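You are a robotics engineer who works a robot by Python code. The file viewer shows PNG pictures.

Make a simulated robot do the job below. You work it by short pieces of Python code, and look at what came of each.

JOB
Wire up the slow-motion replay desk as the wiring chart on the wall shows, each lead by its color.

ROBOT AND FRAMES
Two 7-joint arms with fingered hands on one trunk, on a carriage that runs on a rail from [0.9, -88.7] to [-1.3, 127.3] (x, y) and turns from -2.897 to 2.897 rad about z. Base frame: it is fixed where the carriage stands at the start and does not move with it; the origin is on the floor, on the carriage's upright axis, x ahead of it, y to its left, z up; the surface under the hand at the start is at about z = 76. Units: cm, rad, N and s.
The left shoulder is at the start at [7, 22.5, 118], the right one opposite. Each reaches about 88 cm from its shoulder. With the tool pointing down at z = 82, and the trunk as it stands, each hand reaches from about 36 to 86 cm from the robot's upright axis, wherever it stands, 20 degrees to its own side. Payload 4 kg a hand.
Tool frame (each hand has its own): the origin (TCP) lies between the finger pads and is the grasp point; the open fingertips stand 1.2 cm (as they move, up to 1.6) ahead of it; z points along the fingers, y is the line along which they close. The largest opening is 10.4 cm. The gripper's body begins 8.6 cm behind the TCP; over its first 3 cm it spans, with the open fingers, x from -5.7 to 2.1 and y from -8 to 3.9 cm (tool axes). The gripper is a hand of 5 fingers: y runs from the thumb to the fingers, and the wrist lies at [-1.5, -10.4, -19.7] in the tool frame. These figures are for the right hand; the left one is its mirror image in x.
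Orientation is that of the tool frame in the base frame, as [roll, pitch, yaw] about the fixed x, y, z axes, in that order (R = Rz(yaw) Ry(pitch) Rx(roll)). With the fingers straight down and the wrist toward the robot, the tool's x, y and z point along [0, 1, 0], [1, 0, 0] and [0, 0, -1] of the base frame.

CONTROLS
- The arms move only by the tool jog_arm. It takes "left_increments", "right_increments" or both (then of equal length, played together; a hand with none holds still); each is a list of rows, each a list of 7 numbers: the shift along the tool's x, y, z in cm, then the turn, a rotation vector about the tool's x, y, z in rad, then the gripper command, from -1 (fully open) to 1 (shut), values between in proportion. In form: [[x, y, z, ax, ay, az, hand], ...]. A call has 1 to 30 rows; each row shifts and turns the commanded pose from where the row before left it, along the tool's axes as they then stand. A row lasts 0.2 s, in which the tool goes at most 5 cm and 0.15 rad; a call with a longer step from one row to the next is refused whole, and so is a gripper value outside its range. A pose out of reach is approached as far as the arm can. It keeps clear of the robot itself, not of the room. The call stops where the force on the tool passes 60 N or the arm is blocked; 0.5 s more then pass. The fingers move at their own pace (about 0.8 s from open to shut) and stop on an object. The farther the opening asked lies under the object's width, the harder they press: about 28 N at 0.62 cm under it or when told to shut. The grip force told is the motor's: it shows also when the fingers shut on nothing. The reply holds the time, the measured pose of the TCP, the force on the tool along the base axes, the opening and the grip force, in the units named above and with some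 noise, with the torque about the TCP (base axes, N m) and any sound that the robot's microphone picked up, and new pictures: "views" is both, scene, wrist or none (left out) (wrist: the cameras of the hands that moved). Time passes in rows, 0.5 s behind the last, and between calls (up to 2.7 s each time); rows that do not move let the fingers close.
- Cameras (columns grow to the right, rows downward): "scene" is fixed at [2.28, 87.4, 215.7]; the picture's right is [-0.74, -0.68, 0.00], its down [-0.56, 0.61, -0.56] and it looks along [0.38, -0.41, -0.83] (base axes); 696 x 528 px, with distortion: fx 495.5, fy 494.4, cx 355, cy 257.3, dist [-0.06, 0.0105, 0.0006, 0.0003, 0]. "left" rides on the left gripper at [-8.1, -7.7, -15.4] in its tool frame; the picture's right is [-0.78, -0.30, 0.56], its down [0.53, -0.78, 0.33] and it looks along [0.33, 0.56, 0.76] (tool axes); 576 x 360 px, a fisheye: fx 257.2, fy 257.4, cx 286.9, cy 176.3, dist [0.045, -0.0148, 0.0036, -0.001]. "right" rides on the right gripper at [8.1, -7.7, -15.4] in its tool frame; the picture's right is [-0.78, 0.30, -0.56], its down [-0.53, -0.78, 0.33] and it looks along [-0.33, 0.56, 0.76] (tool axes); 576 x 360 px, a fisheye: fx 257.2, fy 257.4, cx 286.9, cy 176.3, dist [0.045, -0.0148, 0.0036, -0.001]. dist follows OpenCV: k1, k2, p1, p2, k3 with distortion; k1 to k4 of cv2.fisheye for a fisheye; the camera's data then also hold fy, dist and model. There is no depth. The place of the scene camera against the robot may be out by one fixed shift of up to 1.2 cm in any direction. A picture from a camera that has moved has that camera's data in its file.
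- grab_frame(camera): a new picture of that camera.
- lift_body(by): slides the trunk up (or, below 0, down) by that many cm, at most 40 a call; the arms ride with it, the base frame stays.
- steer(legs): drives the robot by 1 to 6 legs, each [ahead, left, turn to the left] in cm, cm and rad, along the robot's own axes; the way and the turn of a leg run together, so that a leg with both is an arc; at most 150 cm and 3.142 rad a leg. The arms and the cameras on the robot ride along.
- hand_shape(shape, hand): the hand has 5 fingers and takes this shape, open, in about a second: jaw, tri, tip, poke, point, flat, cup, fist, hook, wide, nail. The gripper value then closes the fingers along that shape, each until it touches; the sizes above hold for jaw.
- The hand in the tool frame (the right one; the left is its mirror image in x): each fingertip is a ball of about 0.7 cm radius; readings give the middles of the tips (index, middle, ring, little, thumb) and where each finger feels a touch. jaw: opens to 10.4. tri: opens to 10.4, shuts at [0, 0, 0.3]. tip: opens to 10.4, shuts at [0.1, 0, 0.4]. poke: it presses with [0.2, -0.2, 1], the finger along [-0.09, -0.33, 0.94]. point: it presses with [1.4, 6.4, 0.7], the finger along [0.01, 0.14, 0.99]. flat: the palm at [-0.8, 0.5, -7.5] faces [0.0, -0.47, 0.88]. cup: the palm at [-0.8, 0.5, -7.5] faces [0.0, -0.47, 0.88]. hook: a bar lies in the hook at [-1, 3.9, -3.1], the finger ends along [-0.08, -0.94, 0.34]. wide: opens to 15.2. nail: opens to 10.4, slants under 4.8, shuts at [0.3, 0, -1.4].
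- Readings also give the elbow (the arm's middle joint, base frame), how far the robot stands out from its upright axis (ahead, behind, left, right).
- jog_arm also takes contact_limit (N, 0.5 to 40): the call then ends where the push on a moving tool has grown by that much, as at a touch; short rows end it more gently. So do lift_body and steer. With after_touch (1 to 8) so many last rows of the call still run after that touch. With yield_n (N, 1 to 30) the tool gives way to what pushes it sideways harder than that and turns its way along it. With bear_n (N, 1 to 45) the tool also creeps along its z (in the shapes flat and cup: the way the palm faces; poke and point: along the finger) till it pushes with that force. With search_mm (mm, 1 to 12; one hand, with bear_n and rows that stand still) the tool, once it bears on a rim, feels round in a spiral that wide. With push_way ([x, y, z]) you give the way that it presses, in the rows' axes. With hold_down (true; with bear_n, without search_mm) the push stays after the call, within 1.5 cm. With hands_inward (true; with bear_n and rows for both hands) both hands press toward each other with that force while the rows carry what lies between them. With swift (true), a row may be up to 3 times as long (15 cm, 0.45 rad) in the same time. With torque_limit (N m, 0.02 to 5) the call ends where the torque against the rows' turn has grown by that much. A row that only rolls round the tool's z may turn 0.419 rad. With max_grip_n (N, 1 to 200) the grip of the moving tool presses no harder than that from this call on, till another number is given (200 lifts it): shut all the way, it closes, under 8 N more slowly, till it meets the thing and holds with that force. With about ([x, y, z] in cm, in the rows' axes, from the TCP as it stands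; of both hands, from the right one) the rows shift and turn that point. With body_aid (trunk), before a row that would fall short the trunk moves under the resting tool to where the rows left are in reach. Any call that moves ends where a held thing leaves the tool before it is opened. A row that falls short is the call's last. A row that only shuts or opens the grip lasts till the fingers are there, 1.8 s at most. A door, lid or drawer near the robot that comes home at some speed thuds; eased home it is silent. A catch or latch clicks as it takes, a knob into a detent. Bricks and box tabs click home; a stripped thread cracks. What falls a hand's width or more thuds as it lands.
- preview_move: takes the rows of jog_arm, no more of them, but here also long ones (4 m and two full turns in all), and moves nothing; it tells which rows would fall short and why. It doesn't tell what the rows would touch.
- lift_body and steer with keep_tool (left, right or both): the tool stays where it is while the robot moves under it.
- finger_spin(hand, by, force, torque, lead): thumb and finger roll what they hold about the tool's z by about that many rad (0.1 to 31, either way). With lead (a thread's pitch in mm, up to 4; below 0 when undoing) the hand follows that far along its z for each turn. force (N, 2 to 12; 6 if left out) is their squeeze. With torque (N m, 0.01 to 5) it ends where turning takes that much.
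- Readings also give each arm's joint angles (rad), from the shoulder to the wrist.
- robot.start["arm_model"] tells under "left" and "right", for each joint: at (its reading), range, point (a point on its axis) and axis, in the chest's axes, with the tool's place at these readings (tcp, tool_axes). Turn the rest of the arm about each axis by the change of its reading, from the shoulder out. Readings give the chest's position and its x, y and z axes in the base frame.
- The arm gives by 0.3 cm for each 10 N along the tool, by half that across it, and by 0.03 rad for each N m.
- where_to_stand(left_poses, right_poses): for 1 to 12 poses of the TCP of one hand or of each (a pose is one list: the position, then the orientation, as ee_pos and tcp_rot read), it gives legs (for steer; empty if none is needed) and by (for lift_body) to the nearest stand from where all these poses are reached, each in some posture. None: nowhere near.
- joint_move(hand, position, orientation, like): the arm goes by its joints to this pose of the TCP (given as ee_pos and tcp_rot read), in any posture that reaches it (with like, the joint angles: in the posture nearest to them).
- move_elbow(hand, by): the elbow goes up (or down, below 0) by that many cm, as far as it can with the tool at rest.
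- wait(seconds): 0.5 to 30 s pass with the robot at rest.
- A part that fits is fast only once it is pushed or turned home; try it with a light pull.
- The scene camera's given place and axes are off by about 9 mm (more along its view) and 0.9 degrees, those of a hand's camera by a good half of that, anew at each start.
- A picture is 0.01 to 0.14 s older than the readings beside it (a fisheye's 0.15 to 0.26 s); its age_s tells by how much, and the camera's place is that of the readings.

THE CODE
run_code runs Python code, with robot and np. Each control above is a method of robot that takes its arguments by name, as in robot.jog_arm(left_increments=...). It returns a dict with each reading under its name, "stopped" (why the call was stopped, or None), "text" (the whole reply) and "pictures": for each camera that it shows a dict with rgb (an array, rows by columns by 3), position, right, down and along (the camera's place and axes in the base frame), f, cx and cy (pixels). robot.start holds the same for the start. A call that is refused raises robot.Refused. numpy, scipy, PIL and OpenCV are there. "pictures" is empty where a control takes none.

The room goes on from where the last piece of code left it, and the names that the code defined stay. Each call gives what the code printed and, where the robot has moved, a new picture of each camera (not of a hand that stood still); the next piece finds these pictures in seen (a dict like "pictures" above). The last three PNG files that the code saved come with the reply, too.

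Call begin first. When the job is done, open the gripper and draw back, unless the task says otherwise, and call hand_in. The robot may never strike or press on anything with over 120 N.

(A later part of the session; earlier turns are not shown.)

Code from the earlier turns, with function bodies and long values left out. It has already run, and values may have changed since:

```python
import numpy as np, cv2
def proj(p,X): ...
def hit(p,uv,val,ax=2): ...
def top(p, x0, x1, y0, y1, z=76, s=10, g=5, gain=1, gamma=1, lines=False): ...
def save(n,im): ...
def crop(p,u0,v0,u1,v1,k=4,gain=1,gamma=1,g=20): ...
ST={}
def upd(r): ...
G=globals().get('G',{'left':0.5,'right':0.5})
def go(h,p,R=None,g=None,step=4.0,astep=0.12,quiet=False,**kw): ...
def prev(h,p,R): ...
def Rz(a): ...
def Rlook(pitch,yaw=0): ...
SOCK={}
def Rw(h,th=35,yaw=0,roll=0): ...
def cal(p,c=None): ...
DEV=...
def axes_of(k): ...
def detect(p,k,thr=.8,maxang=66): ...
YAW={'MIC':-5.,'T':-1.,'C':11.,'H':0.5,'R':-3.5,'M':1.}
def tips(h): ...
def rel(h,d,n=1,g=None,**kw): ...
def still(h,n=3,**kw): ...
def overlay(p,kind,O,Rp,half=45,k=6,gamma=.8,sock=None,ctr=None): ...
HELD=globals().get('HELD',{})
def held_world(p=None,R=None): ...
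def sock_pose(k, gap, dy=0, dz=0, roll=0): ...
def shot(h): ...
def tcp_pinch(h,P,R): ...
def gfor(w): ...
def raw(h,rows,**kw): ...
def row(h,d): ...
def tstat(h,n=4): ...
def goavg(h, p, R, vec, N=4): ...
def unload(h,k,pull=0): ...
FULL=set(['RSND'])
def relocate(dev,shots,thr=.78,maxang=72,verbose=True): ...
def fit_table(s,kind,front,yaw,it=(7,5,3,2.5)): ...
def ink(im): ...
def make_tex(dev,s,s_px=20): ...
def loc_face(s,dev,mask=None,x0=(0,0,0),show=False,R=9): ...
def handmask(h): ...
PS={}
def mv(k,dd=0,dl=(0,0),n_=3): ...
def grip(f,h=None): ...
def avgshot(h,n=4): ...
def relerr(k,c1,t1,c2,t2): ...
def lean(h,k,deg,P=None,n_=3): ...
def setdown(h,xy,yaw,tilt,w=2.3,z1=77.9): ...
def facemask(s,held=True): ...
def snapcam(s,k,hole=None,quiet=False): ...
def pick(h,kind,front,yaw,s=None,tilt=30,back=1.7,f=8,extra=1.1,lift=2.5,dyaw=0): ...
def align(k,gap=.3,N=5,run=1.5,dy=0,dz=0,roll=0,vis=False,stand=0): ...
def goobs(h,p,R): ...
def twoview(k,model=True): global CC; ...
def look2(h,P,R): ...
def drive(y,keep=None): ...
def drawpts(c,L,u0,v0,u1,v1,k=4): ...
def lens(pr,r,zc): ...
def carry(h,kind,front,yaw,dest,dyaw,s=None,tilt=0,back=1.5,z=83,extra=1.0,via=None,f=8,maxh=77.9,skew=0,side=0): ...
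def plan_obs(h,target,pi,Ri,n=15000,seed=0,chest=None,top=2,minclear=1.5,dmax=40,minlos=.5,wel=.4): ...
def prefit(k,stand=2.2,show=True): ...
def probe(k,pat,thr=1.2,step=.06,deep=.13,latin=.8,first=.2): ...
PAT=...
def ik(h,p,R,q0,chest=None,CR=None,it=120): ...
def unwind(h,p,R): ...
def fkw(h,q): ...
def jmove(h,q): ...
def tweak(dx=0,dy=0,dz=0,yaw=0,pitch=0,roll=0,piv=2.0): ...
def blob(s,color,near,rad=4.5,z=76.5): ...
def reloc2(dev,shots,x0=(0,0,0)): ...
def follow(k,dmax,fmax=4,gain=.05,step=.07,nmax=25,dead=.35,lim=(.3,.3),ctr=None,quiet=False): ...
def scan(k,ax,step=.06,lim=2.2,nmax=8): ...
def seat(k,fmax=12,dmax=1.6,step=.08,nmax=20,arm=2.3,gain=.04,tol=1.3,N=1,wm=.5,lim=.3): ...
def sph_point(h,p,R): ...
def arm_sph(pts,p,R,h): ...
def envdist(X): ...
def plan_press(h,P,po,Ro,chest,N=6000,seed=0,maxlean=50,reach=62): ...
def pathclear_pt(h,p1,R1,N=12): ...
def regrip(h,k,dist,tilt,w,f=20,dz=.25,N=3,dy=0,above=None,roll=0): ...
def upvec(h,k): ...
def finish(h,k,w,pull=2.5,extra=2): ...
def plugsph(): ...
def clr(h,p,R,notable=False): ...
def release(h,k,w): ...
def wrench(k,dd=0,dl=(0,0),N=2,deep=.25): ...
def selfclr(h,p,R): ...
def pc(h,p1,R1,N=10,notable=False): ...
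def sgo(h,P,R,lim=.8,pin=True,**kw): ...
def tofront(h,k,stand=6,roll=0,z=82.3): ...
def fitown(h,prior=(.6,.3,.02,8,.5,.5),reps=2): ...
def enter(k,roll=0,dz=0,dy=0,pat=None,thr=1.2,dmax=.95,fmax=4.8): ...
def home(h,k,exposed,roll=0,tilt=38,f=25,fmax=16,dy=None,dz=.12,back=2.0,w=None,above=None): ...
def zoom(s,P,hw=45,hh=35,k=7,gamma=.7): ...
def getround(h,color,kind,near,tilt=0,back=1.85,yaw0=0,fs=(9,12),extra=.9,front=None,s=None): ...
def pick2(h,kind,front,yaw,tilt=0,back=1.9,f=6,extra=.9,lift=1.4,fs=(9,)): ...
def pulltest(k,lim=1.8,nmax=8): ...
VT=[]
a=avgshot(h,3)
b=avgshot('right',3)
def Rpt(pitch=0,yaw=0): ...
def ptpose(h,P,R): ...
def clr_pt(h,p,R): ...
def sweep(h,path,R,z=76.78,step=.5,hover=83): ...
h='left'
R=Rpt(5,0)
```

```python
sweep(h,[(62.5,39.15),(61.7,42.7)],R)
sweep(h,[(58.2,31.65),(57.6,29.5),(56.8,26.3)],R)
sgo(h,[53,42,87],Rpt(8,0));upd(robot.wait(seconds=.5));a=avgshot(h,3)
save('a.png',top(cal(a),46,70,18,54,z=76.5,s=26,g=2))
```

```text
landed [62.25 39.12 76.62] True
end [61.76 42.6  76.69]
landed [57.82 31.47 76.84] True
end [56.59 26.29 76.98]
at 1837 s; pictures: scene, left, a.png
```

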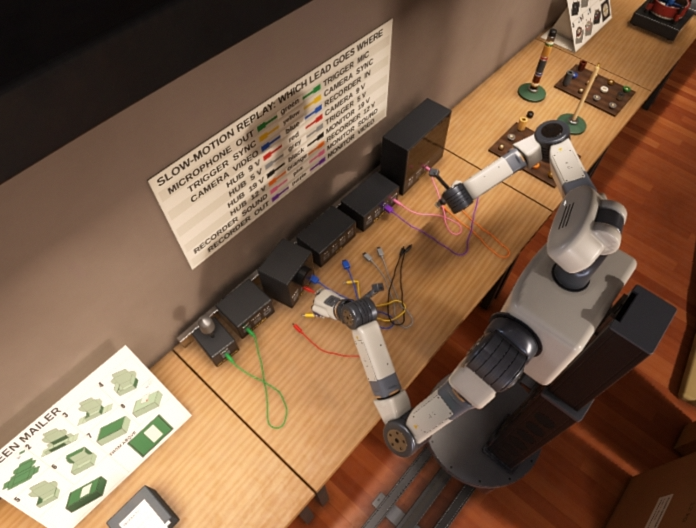

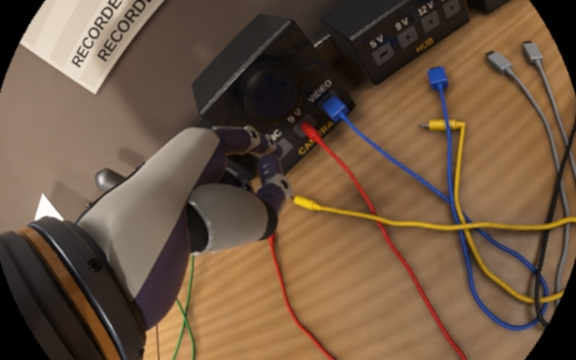

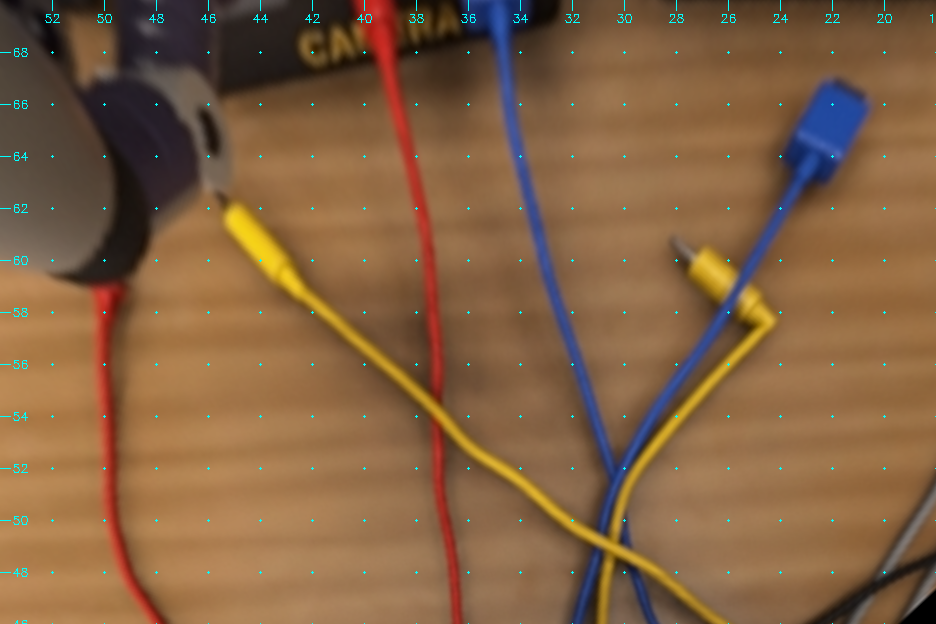

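```python
upd(robot.hand_shape(shape='nail',hand=h));G[h]=gfor(2.1);still(h,n=3,quiet=True)
R=Rw(h,30,36);p=tcp_pinch(h,[60.4,43.9,76.7],R);print(clr(h,p,R,True),prev(h,p,R))
sgo(h,[58.3,43.5,81.5],R);upd(robot.wait(seconds=.5));s=avgshot(h,3)
save('a.png',top(cal(s),57,65,40,48,z=76.54,s=80,g=1));print(blob(s,'yellow',(60.8,44.3),rad=2.6),ST['left_joint angles'])
```

```text
[(1.07, 'plug', 4), (1.68, 'lens', 18)] every row is in reach
left fingertips at the last pose, as now bent (base frame): [[59.3, 45.5, 76.5], [58.5, 42.1, 78.8], [57.2, 40.9, 78.7], [56.2, 40.0, 78.7], [61.3, 42.5, 76.6]]
blob yellow [60.47 44.11] front [61.45 45.03] yaw 43 len 2.8
(array([61.45, 45.03]), np.float64(43.01397526483749)) [0.527, -0.028, -0.305, 1.297, -0.698, -1.979, 2.402]
at 1845 s; pictures: scene, left, a.png
```

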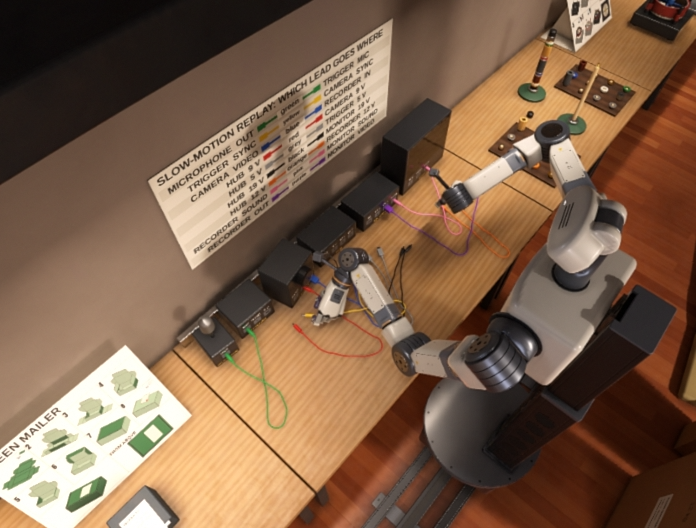

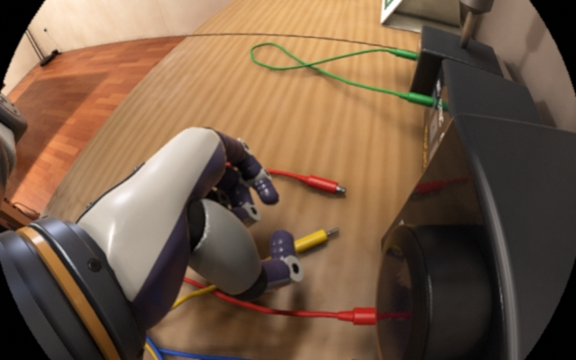

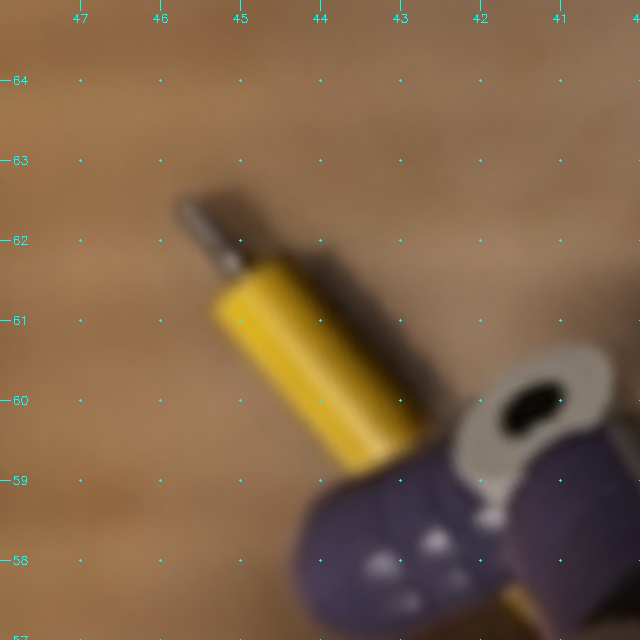

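```python
pick2(h,'jack',(61.48,44.9),39,tilt=30,back=1.75,f=8,fs=(12,16))
```

```text
left p=[60.43 44.42 75.53] F=[0.32 0.35 2.68] w=1.92 gf=0.1 | left_touch: [[0.32, 2.09, -0.81], -, -, -, [0.13, -1.94, -0.66]]
tips [59.1  45.49 76.76 61.09 42.65 76.97]
left p=[60.35 44.51 75.33] F=[-0.35  0.28  2.79] w=0.54 gf=8.2 | left_touch: [[-0.15, 0.58, -0.99], -, -, -, [-0.26, -0.71, -1.46]]
tips [59.57 45.   76.7  60.72 43.27 76.98]
on table: front [61.34 44.97] yaw 37.9 n 74
grip 6.2 0.54
grip 7.1 0.48
touch [-0.39  0.24 -0.94 -0.21 -0.69 -1.29] w,gf [0.48 7.27] tips [-0.4   0.78 -1.27 -0.27 -1.26 -1.51] others []
O [-1.6  -0.11 -0.38] axis [-0.87 -0.02  0.5 ]
at 1858 s; pictures: scene, left, a.png
```

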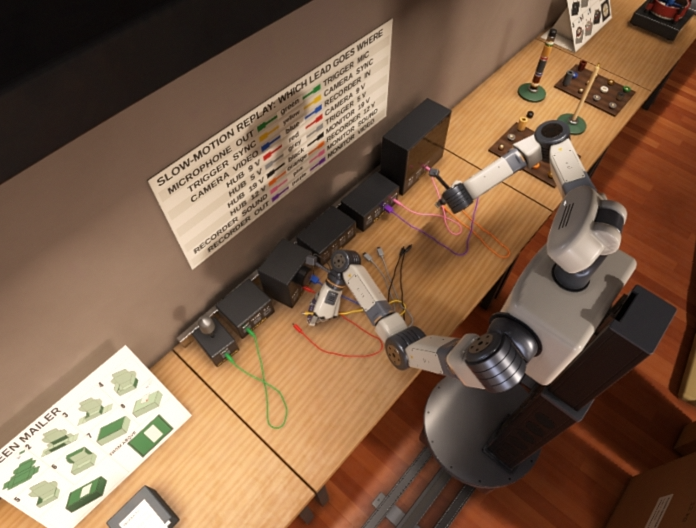

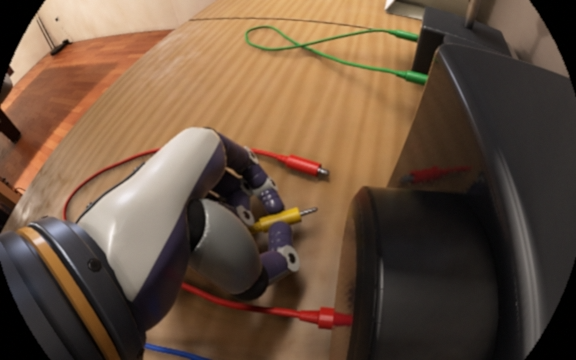

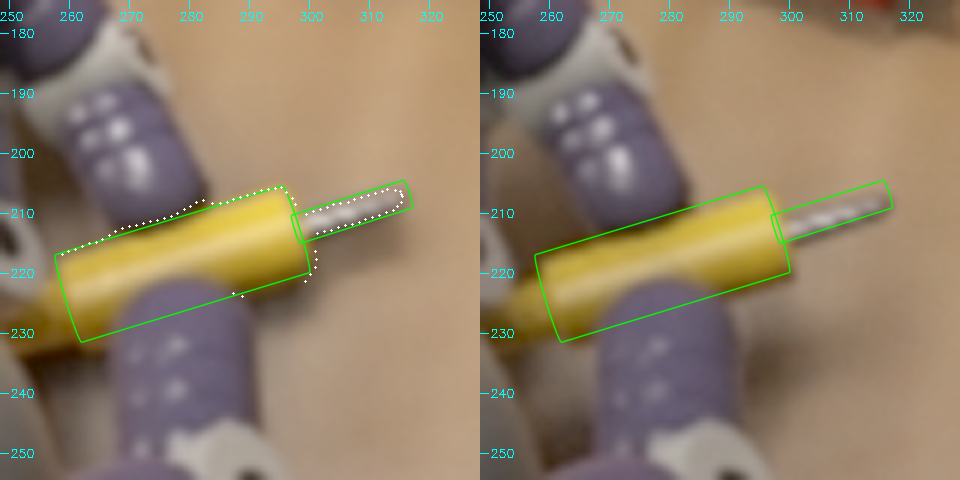

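```python
k='CSYNC';n,l=axes_of(k);RO=-36
rel(h,[-1.5,0,2],n=3,quiet=True)
tofront(h,k,7,roll=RO,z=81.5);im=fitown(h);VS=[shot(h),shot(h)]
for g in(4,2):
    go(h,*sock_pose(k,g,roll=RO),step=1,quiet=True);upd(robot.wait(seconds=.5));VS+=[shot(h),shot(h)]
print(clr(h,*sock_pose(k,-.85,roll=RO)))
allv=VS+VT[:2]
O=[(cal(s),detect(cal(s),k,.7,80)) for s in allv];print([None if not d else (np.round(d[0]-proj(c,SOCK[k]),1).tolist(),round(float(d[1]),2)) for c,d in O])
a=avgshot(h,3);c=cal(a);O_,Rp=held_world(a['tcp'],a['R'])
save('a.png',np.hstack([im[:,:432],cv2.resize(overlay(c,'jack',O_,Rp,sock=k,half=36,k=6,gamma=.6,ctr=SOCK[k]-n*1.5),(432,432)),cv2.resize(overlay(c,None,O_,None,half=36,k=6,gamma=.6,ctr=SOCK[k]-n*1.5),(432,432))]))
```

```text
fit d [ 0.    0.   -0.    0.08  0.04 -0.  ] n [(33, 52)] rms 0.40 O [-1.61 -0.24 -0.37] tilt 30.2 yaw -0.8 anch [ 1.7  0.  -0. ] off []
[(-0.0, 'lens', 3), (1.31, 'C', 2)]
[([-1.2, -0.6], 0.91), ([-1.2, -0.6], 0.91), ([-0.1, 1.4], 0.89), ([-0.1, 1.4], 0.89), ([-1.1, 1.0], 0.88), ([-1.1, 0.9], 0.88), ([-0.5, 1.6], 0.95), ([-0.3, 0.7], 0.89)]
at 1868 s; pictures: scene, left, a.png
```

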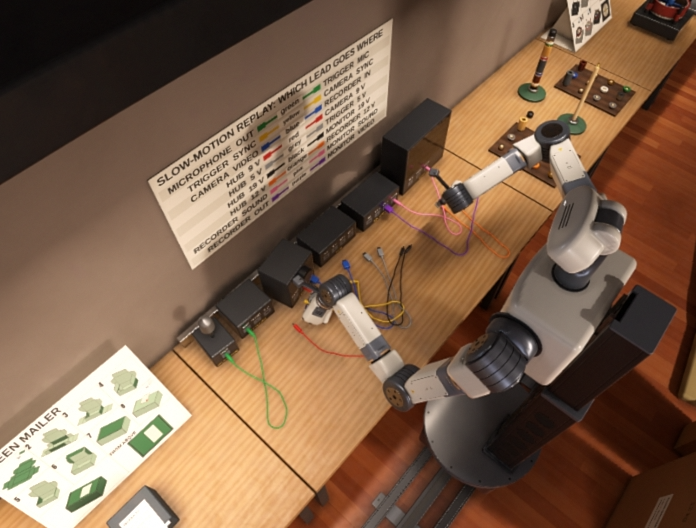

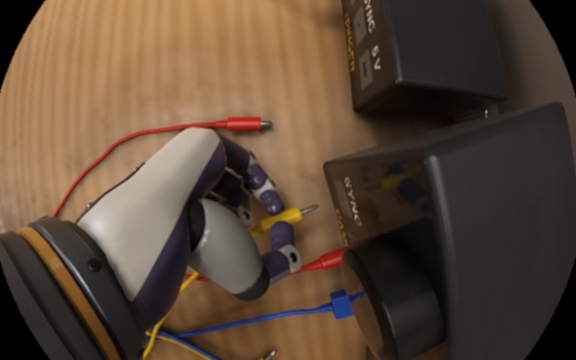

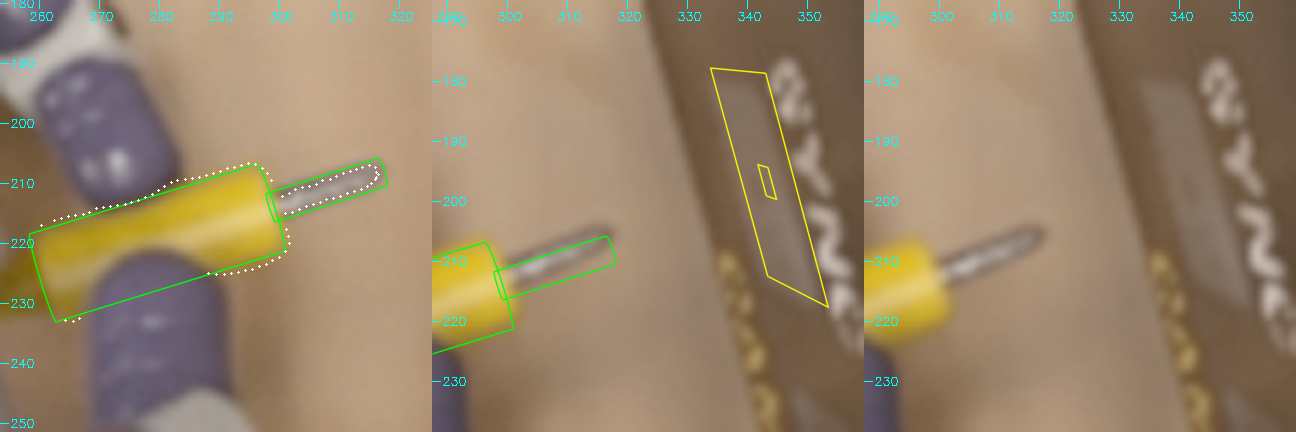

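```python
FULL.discard(k);relocate('C',allv[::2]+[allv[-1]]);n,l=axes_of(k);RO=-42
go(h,*sock_pose(k,1.8,roll=RO),step=1,astep=.05,quiet=True);upd(robot.wait(seconds=.5));fitown(h)
print(clr(h,*sock_pose(k,-.85,roll=RO)))
align(k,gap=.35,roll=RO,run=1.2,N=4)
def lookin(h,k,half=24,kk=12):
    a=avgshot(h,4);c=cal(a);O_,Rp=held_world(a['tcp'],a['R']);n,l=axes_of(k)
    return np.hstack([overlay(c,HELD['kind'],O_,Rp,sock=k,half=half,k=kk,gamma=.6,ctr=SOCK[k]-n*.4),overlay(c,None,O_,None,half=half,k=kk,gamma=.6,ctr=SOCK[k]-n*.4)])
save('a.png',lookin(h,k))
```

```text
C 4 obs, moved [-0.06 -0.06  0.05] rms 0.38
{'CSYNC': array([66.82, 43.31, 79.98]), 'C9': array([67.67, 39.22, 80.01]), 'CVID': array([68.62, 35.13, 79.98])} yaw 12.4
fit d [-0.   -0.    0.   -0.07 -0.03 -0.  ] n [(31, 52)] rms 0.46 O [-1.65 -0.17 -0.35] tilt 30.0 yaw 4.4 anch [ 1.73 -0.    0.  ] off []
[(0.57, 'lens', 3), (1.33, 'C', 0)]
align err [-0.27 -0.15 -0.01] sd [0.05 0.07 0.03]
at 1873 s; pictures: scene, left, a.png
```

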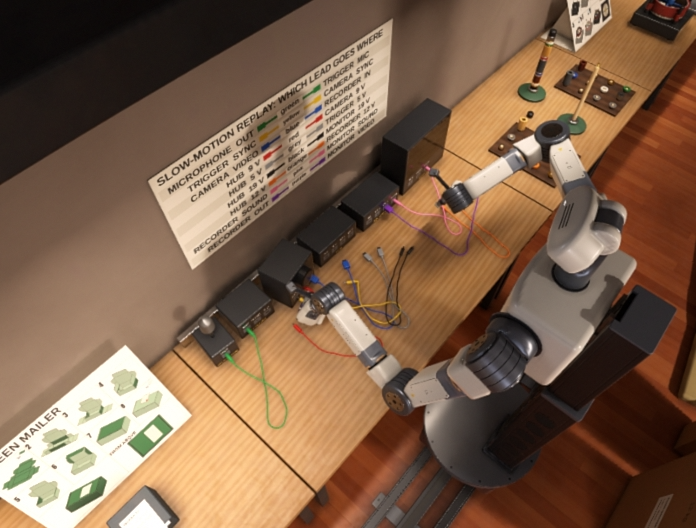

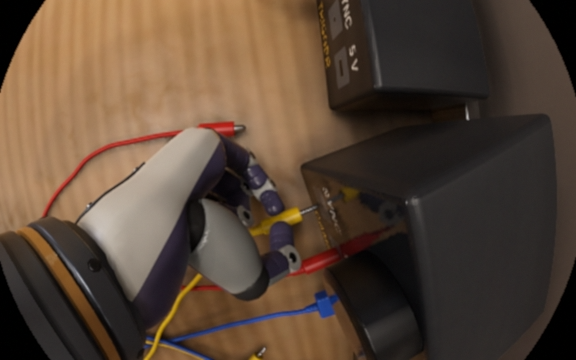

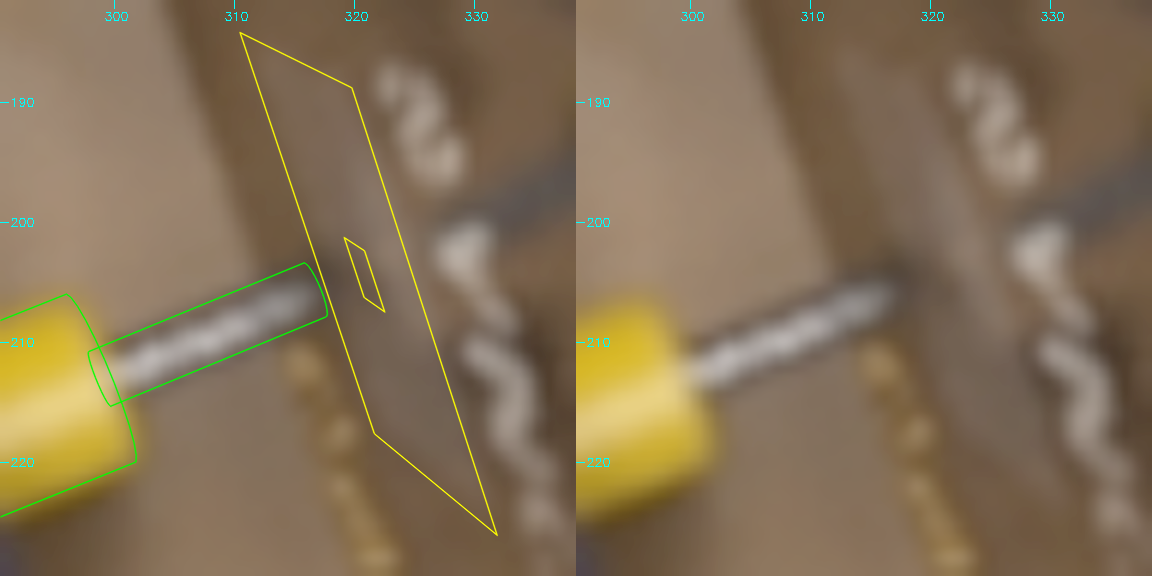

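```python
mv(k,0,(-.05,0));PS['lat']=np.zeros(2);PS.pop('ax',None)
PS['F0']=mv(k,0,n_=6)*[0,1,1];print(PS['F0'])
ok=probe(k,PAT[:3],thr=1.1,first=.14);print(ok,PS['d'],PS['lat'])
tstat(h,2);save('a.png',lookin(h,k))
```

```text
[-0.   -0.12 -0.26]
[0. 0.] touch at -0.03 [-1.77  0.31  0.06] 0.35
[0.   0.16] touch at 0.02 [-2.1  -0.2  -0.34] 0.37
[ 0.   -0.16] touch at 0.31 [-1.45  0.17 -0.64] 0.41
True 0.38909327407556327 [ 0.   -0.16]
touch [-0.38  0.32 -0.87 -0.03 -0.72 -0.91] w,gf [0.41 7.4 ] tips [-0.36  0.78 -1.37 -0.33 -1.32 -1.49] others []
at 1904 s; pictures: scene, left, a.png
```

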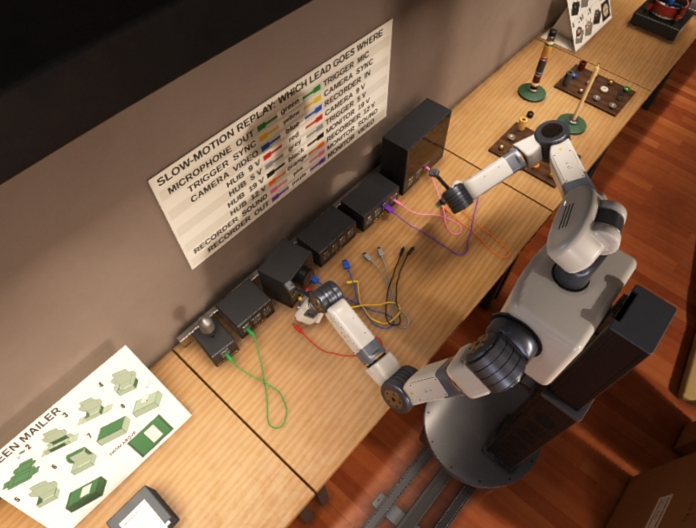

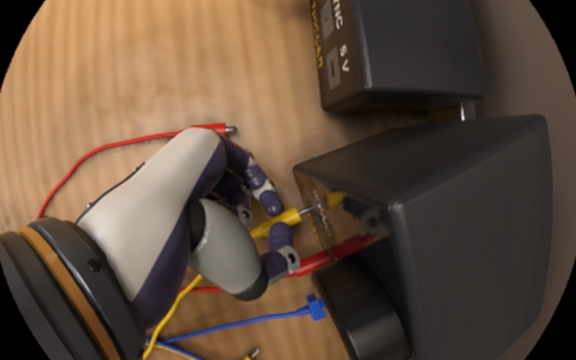

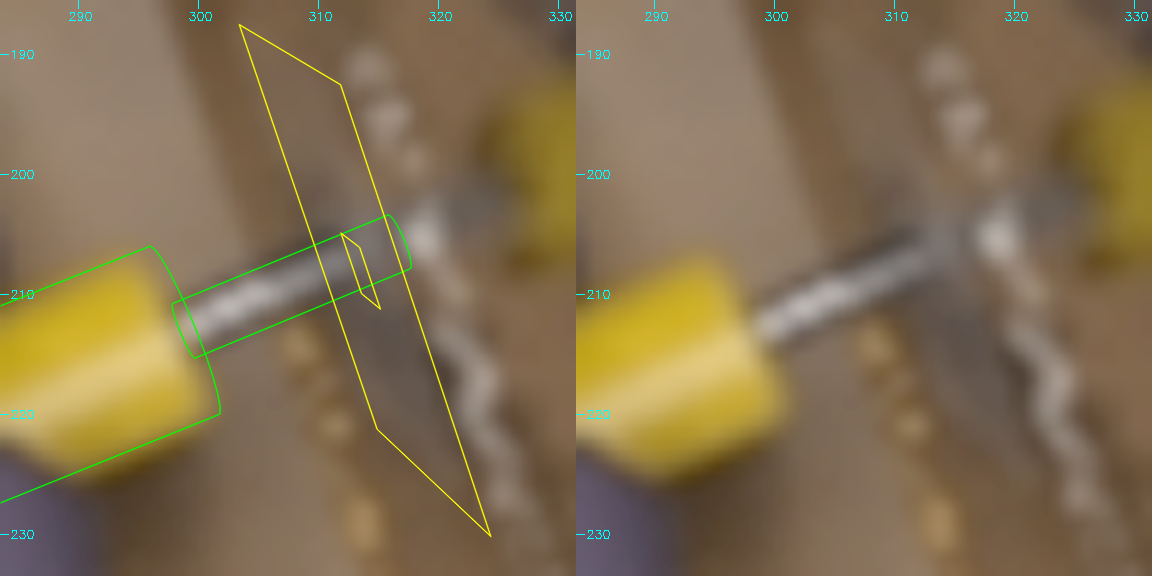

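```python
follow(k,.75,fmax=5,lim=(.2,.2),step=.06);tstat(h,2);i1=lookin(h,k)
follow(k,1.1,fmax=5.5,lim=(.15,.15),step=.06);tstat(h,2);save('a.png',np.vstack([i1,lookin(h,k)]))
```

```text
d [0.45 0.63] F [1.5 2.5 3.8 5.4] lat [ 0.  -0.3] side [-0.27 -0.72] w 0.42
touch [-0.03  0.23 -0.89 -0.03 -0.69 -0.82] w,gf [ 0.42 15.85] tips [-0.36  0.78 -1.37 -0.25 -1.29 -1.52] others []
d [0.69 0.75] F [5.5 6.8] lat [ 0.   -0.36] side [ 0.41 -1.23] w 0.42
touch [-0.2   0.31 -0.95  0.01 -0.74 -0.81] w,gf [ 0.42 15.7 ] tips [-0.36  0.78 -1.37 -0.21 -1.15 -1.44] others []
at 1911 s; pictures: scene, a.png
```

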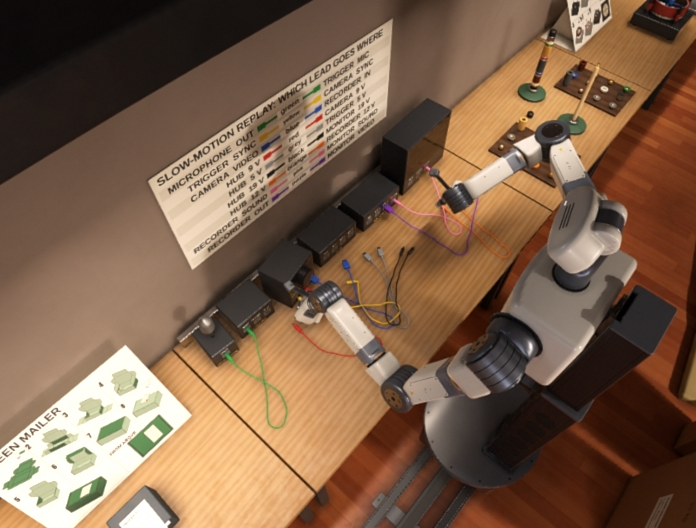

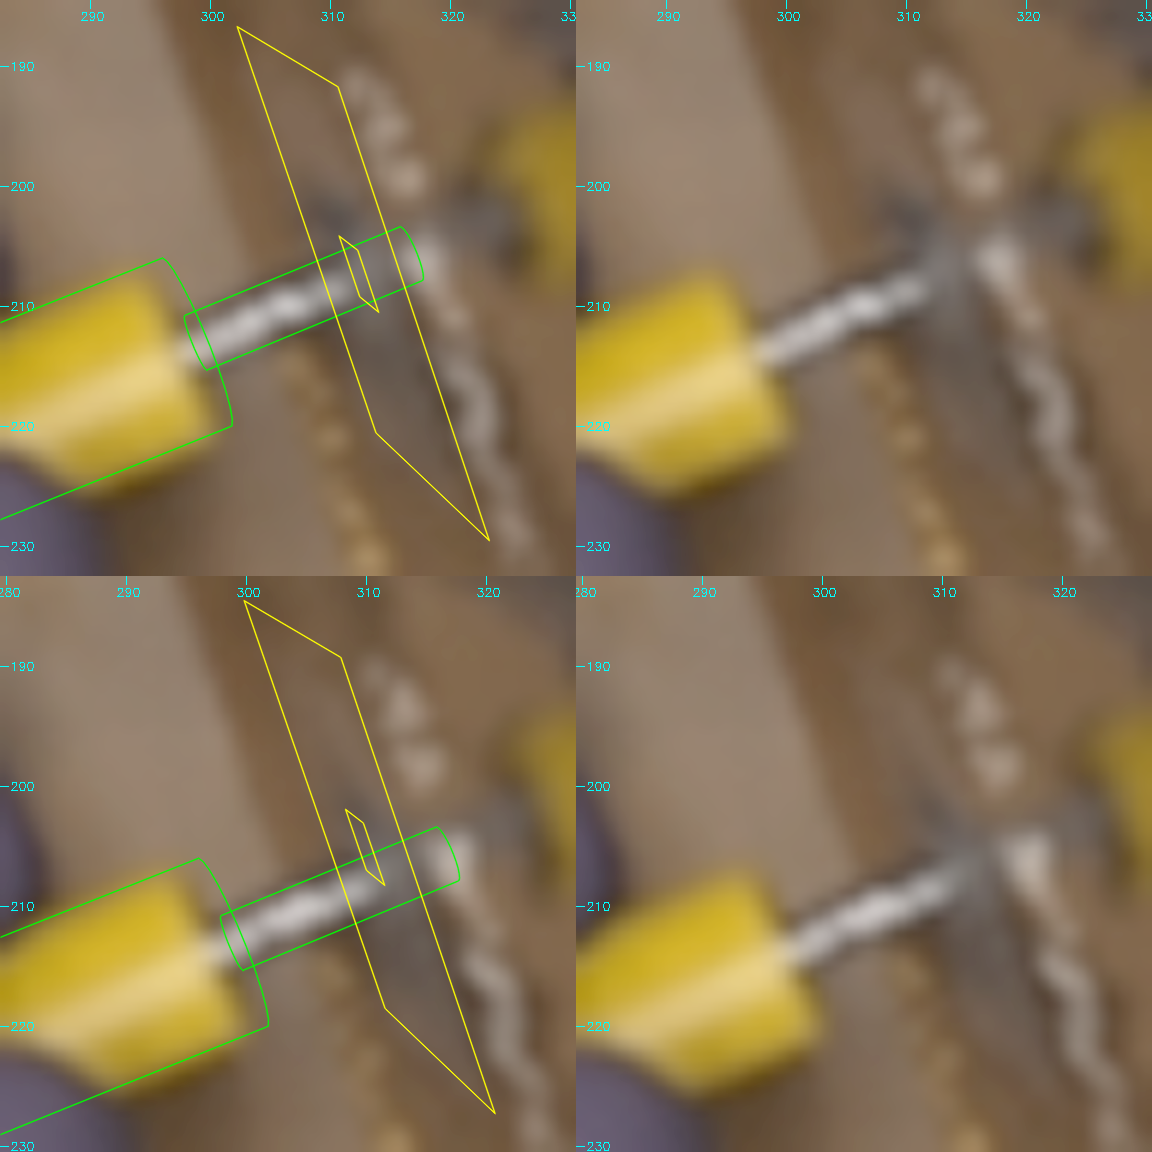

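```python
F,M=wrench(k,-.12,N=2);print(F,M)
for i in range(7):
    F,M=wrench(k,0,(0,.07),N=2);print('d %.2f'%PS['d'],PS['lat'].round(2),'F',F.round(1),'M',M.round(0),ST['left_gripper_width'])
    if F[2]<-2.6: break
save('a.png',lookin(h,k));tstat(h,2)
```

```text
[-3.73  0.02 -0.78] [-0.11  3.76  1.95]
d 0.63 [ 0.   -0.29] F [-3.1  0.2 -0.4] M [-0. -0.  1.] 0.32
d 0.63 [ 0.   -0.22] F [-3.4 -0.2 -0.7] M [ 1. -1. -2.] 0.27
d 0.63 [ 0.   -0.15] F [-3.9  0.2 -1.6] M [-1.  0. -1.] 0.27
d 0.63 [ 0.   -0.08] F [-4.1  0.5 -1.6] M [ 1. -2.  1.] 0.27
d 0.63 [ 0.   -0.01] F [-2.5  1.2 -1.8] M [-0. -0. -2.] 0.25
d 0.63 [0.   0.06] F [-2.2  1.5 -2.8] M [-1. -2.  3.] 0.24
touch [-0.4   0.32 -0.8  -0.1  -0.67 -0.94] w,gf [ 0.24 15.65] tips [-0.43  0.85 -1.28 -0.36 -1.28 -1.5 ] others []
at 1925 s; pictures: scene, a.png
```

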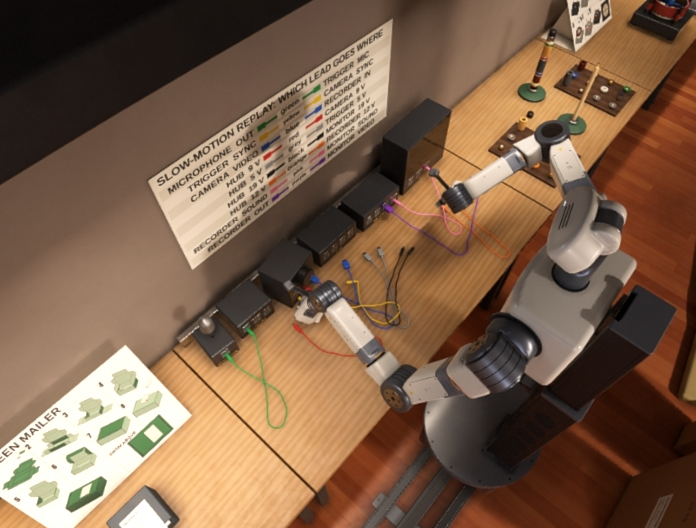

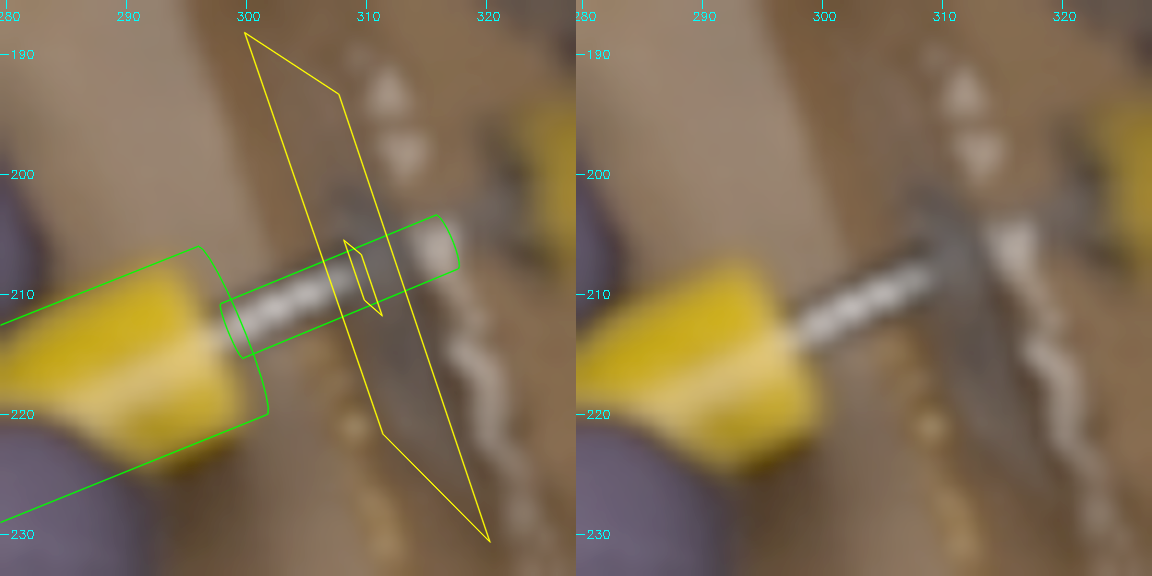

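```python
seat(k,fmax=7.5,dmax=1.35,step=.08,wm=.9,nmax=14,lim=.2,arm=3,N=2,tol=1.0)
save('a.png',lookin(h,k));tstat(h,2)
```

```text
d 0.63 [0.   0.06] F [-2.2  1.6 -2.6] M [1. 4.] w 0.24
d 0.71 [-0.04  0.06] F [-3.1  1.9 -2.7] M [ 2. -1.] w 0.24
d 0.79 [-0.02  0.07] F [-3.8  1.5 -3. ] M [-1. -0.] w 0.24
d 0.87 [-0.01  0.04] F [-4.8  2.  -2.2] M [1. 3.] w 0.25
d 0.95 [-0.03  0.05] F [-6.8  2.  -2.6] M [1. 0.] w 0.25
d 1.03 [-0.03  0.05] F [-6.5  1.8 -2.6] M [ 1. -1.] w 0.25
d 1.11 [-0.01  0.05] F [-5.5  2.  -2.5] M [-3. -1.] w 0.25
d 1.19 [0.   0.01] F [-5.   1.4 -1.4] M [-1.  2.] w 0.26
d 1.27 [-0.01 -0.01] F [-6.6  2.  -0.8] M [ 5. -1.] w 0.27
d 1.35 [0.01 0.05] F [-7.9  1.4 -1.3] M [-0.  2.] w 0.31
snap False
touch [-0.2   0.37 -0.79 -0.07 -0.7  -0.94] w,gf [ 0.31 15.7 ] tips [-0.43  0.85 -1.28 -0.35 -1.09 -1.53] others []
at 1944 s; pictures: scene, left, a.png
```

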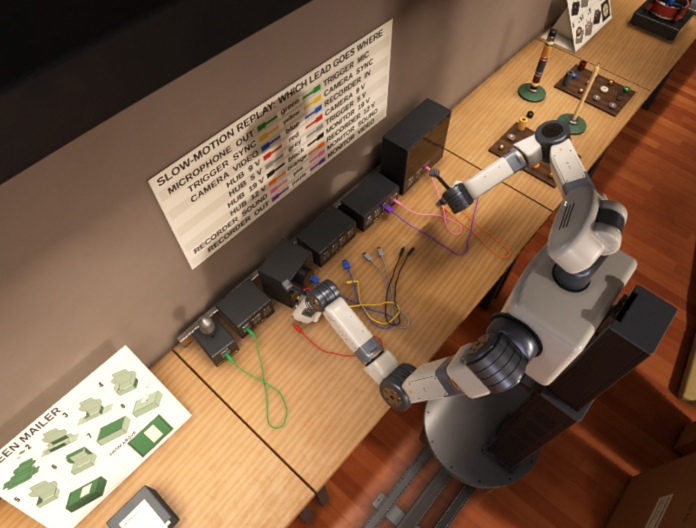

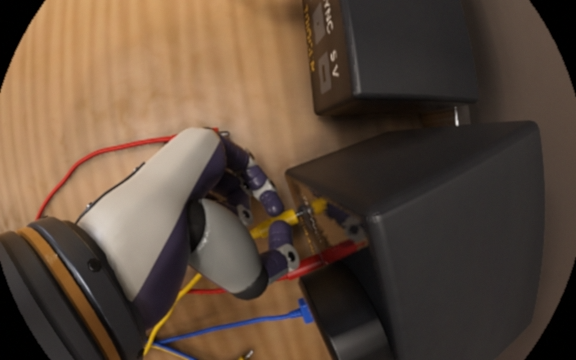

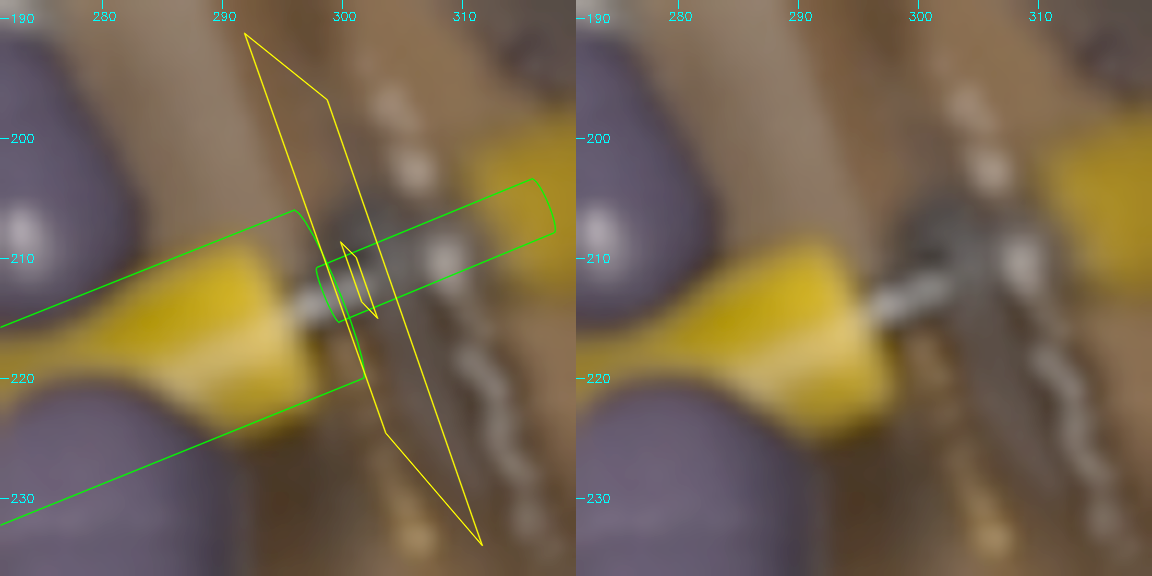

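```python
home(h,k,.5,roll=-42,tilt=38,dz=.1)
```

```text
force [-1.6  -0.52 -0.53]
dy -0.01
left p=[65.36 42.49 79.09] F=[-0.56  0.99  0.2 ] w=0.47 gf=24.8 | left_touch: [[-0.47, 0.41, -0.98], -, -, -, [-0.29, -0.68, -1.11]]
d 0.00 [0. 0.] F [-0.2  1.2  0. ] M [ 2. -2.] w 0.47
d 0.09 [0.04 0.03] F [-0.6  1.4 -0.1] M [ 2. -4.] w 0.47
d 0.18 [0.1  0.04] F [-2.7 -0.1 -1.2] M [-1.  2.] w 0.44
d 0.27 [0.08 0.02] F [-3.6  0.4 -0.2] M [2. 4.] w 0.44
d 0.36 [0.04 0.04] F [-5.   0.4 -0.2] M [ 0. -4.] w 0.44
d 0.45 [0.09 0.04] F [-6.3 -0.1  0.1] M [ 2. -1.] w 0.44
d 0.54 [0.09 0.07] F [-8.4  0.6  0.2] M [5. 3.] w 0.44
d 0.63 [0.07 0.13] F [-8.7  1.8 -0.3] M [ 4. -1.] w 0.44
d 0.72 [0.1  0.17] F [-9.3  0.1 -0.4] M [7. 1.] w 0.44
d 0.81 [0.09 0.24] F [-9.   0.9 -0.9] M [ 6. -0.] w 0.44
d 0.90 [0.1 0.3] F [-10.2   1.1  -1.3] M [6. 4.] w 0.44
d 0.99 [0.07 0.35] F [-10.5   1.6  -1.6] M [1. 3.] w 0.44
d 1.08 [0.06 0.34] F [-10.5   2.1  -1.8] M [5. 1.] w 0.44
d 1.17 [0.07 0.35] F [-9.4  1.5 -1.6] M [5. 2.] w 0.44
d 1.26 [0.06 0.35] F [-7.   2.3 -1.7] M [ 7. -2.] w 0.43
snap False
at 1973 s; pictures: scene, left, a.png
```

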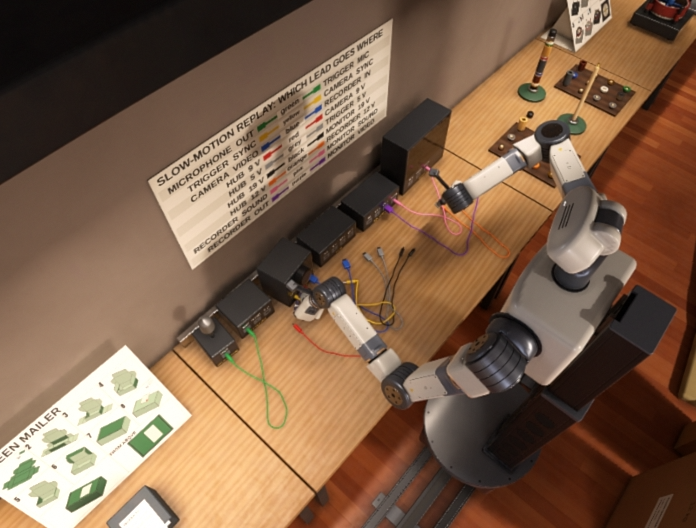

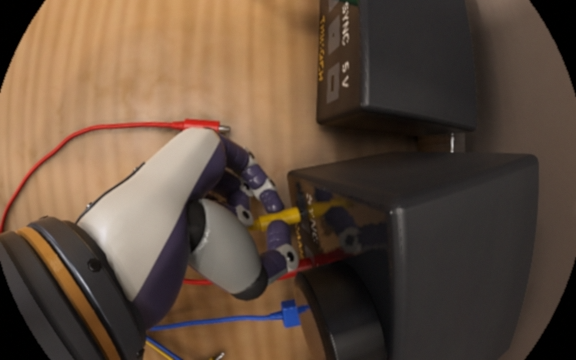

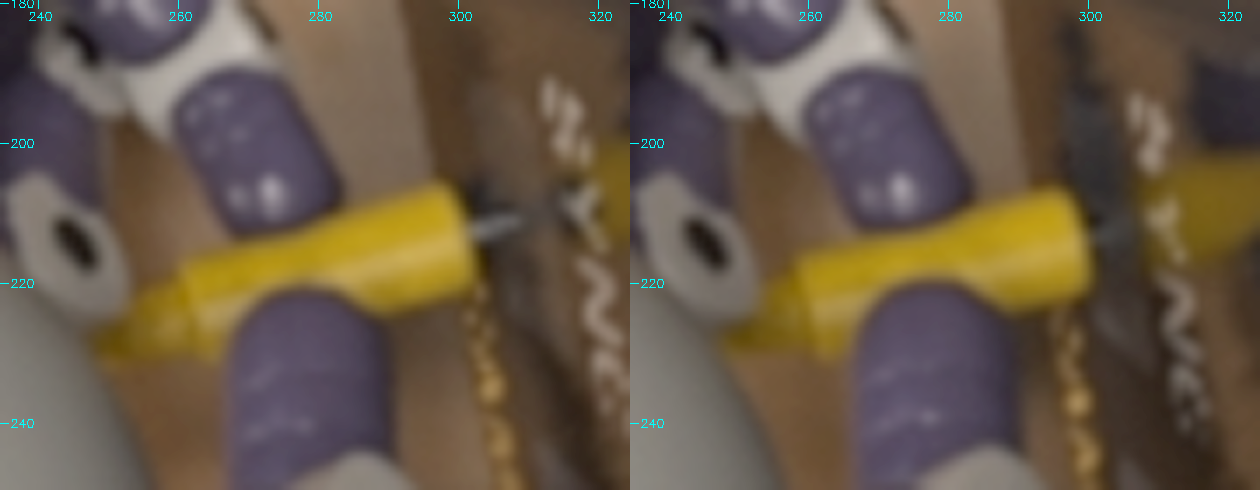

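```python
a=avgshot(h,3);a1=VS[2]
save('b.png',np.hstack([top(cal(x),64,82,34,50,z=91.2,s=36,g=1,gamma=.6) for x in(a1,a)]))
print(wrench(k,N=3))
```

```text
(array([-2.29,  1.42, -2.84]), array([ 0.64, -1.78, -0.33]))
at 1976 s; pictures: scene, b.png
```

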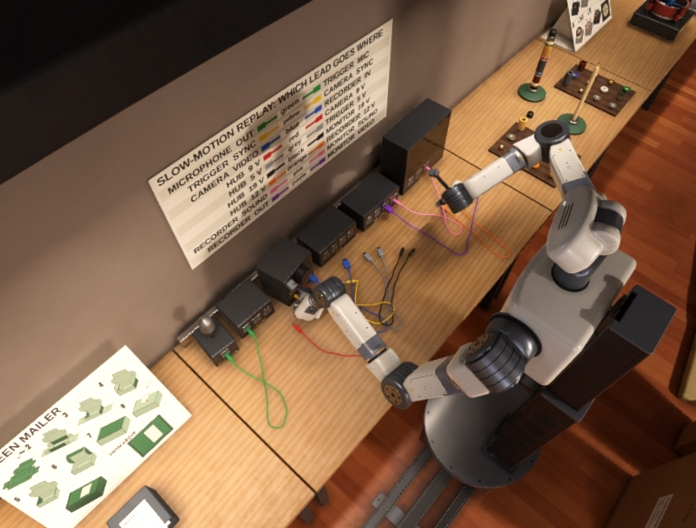

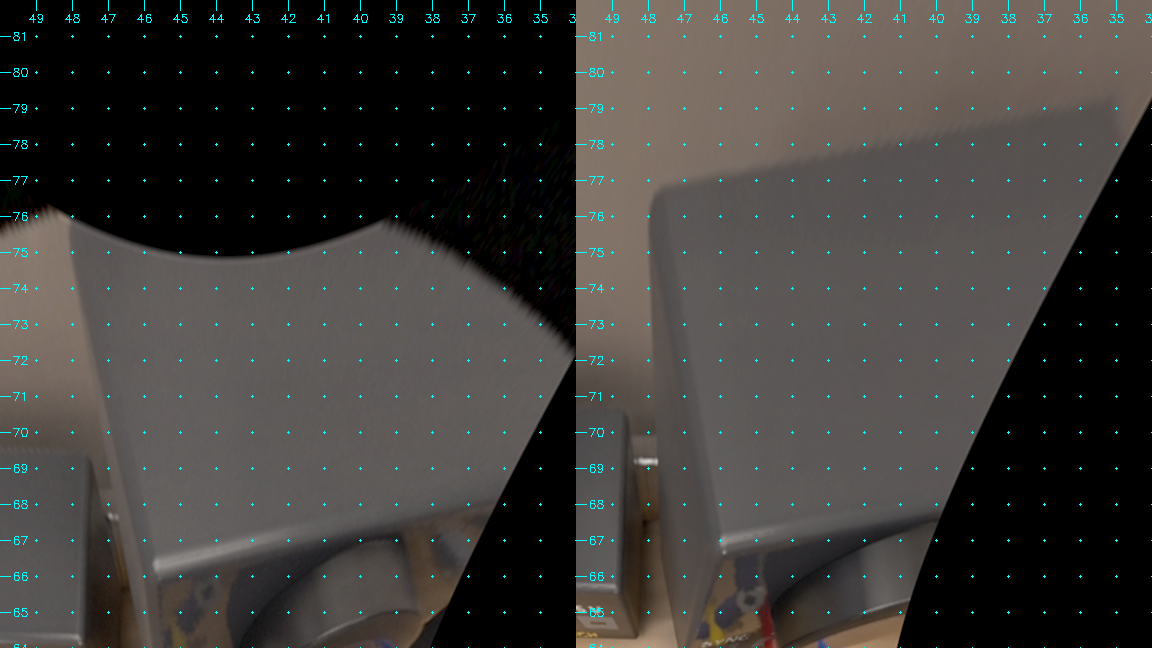

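```python
c=cal(a);X=np.array(hit(c,(302.5,213.3),79.98));print(X,SOCK[k])
def shiftdev(dev,k,X,dyaw):
    X0=SOCK[k].copy()
    for q in DEV[dev]: SOCK[q]=X+Rz(dyaw)@(SOCK[q]-X0)
    YAW[dev]+=dyaw
unload(h,k)
shiftdev('C',k,X,-1.8);n,l=axes_of(k);PS.pop('ax',None)
regrip(h,k,2.25,38,2.0,f=26,dz=.12,roll=-42)
seat(k,fmax=4,dmax=.5,step=.1,wm=.6,nmax=8,lim=.3,arm=2.5,N=2,tol=.9)
save('a.png',crop(avgshot(h,2),235,180,325,250,k=7,gamma=.7))
```

```text
[67.35 43.29 79.98] [66.82 43.31 79.98]
force [0.05 0.09 0.07]
left p=[66.14 42.46 79.19] F=[-0.19  1.1   0.2 ] w=0.36 gf=25.0 | left_touch: [[-0.46, 0.33, -0.77], -, -, -, [-0.18, -0.7, -0.96]]
d 0.00 [0. 0.] F [1.8 1.9 1.2] M [ 4. -3.] w 0.38
d 0.00 [0.06 0.06] F [ 1.  -0.3  0.3] M [-0. -0.] w 0.38
d 0.10 [0.06 0.06] F [-1.9 -0.4 -0. ] M [3. 0.] w 0.34
d 0.20 [0.05 0.09] F [-3.3  0.7  0.1] M [ 3. -0.] w 0.4
d 0.30 [0.06 0.12] F [-5.5  0.1 -0. ] M [1. 0.] w 0.4
snap False
at 1999 s; pictures: scene, left, a.png
```

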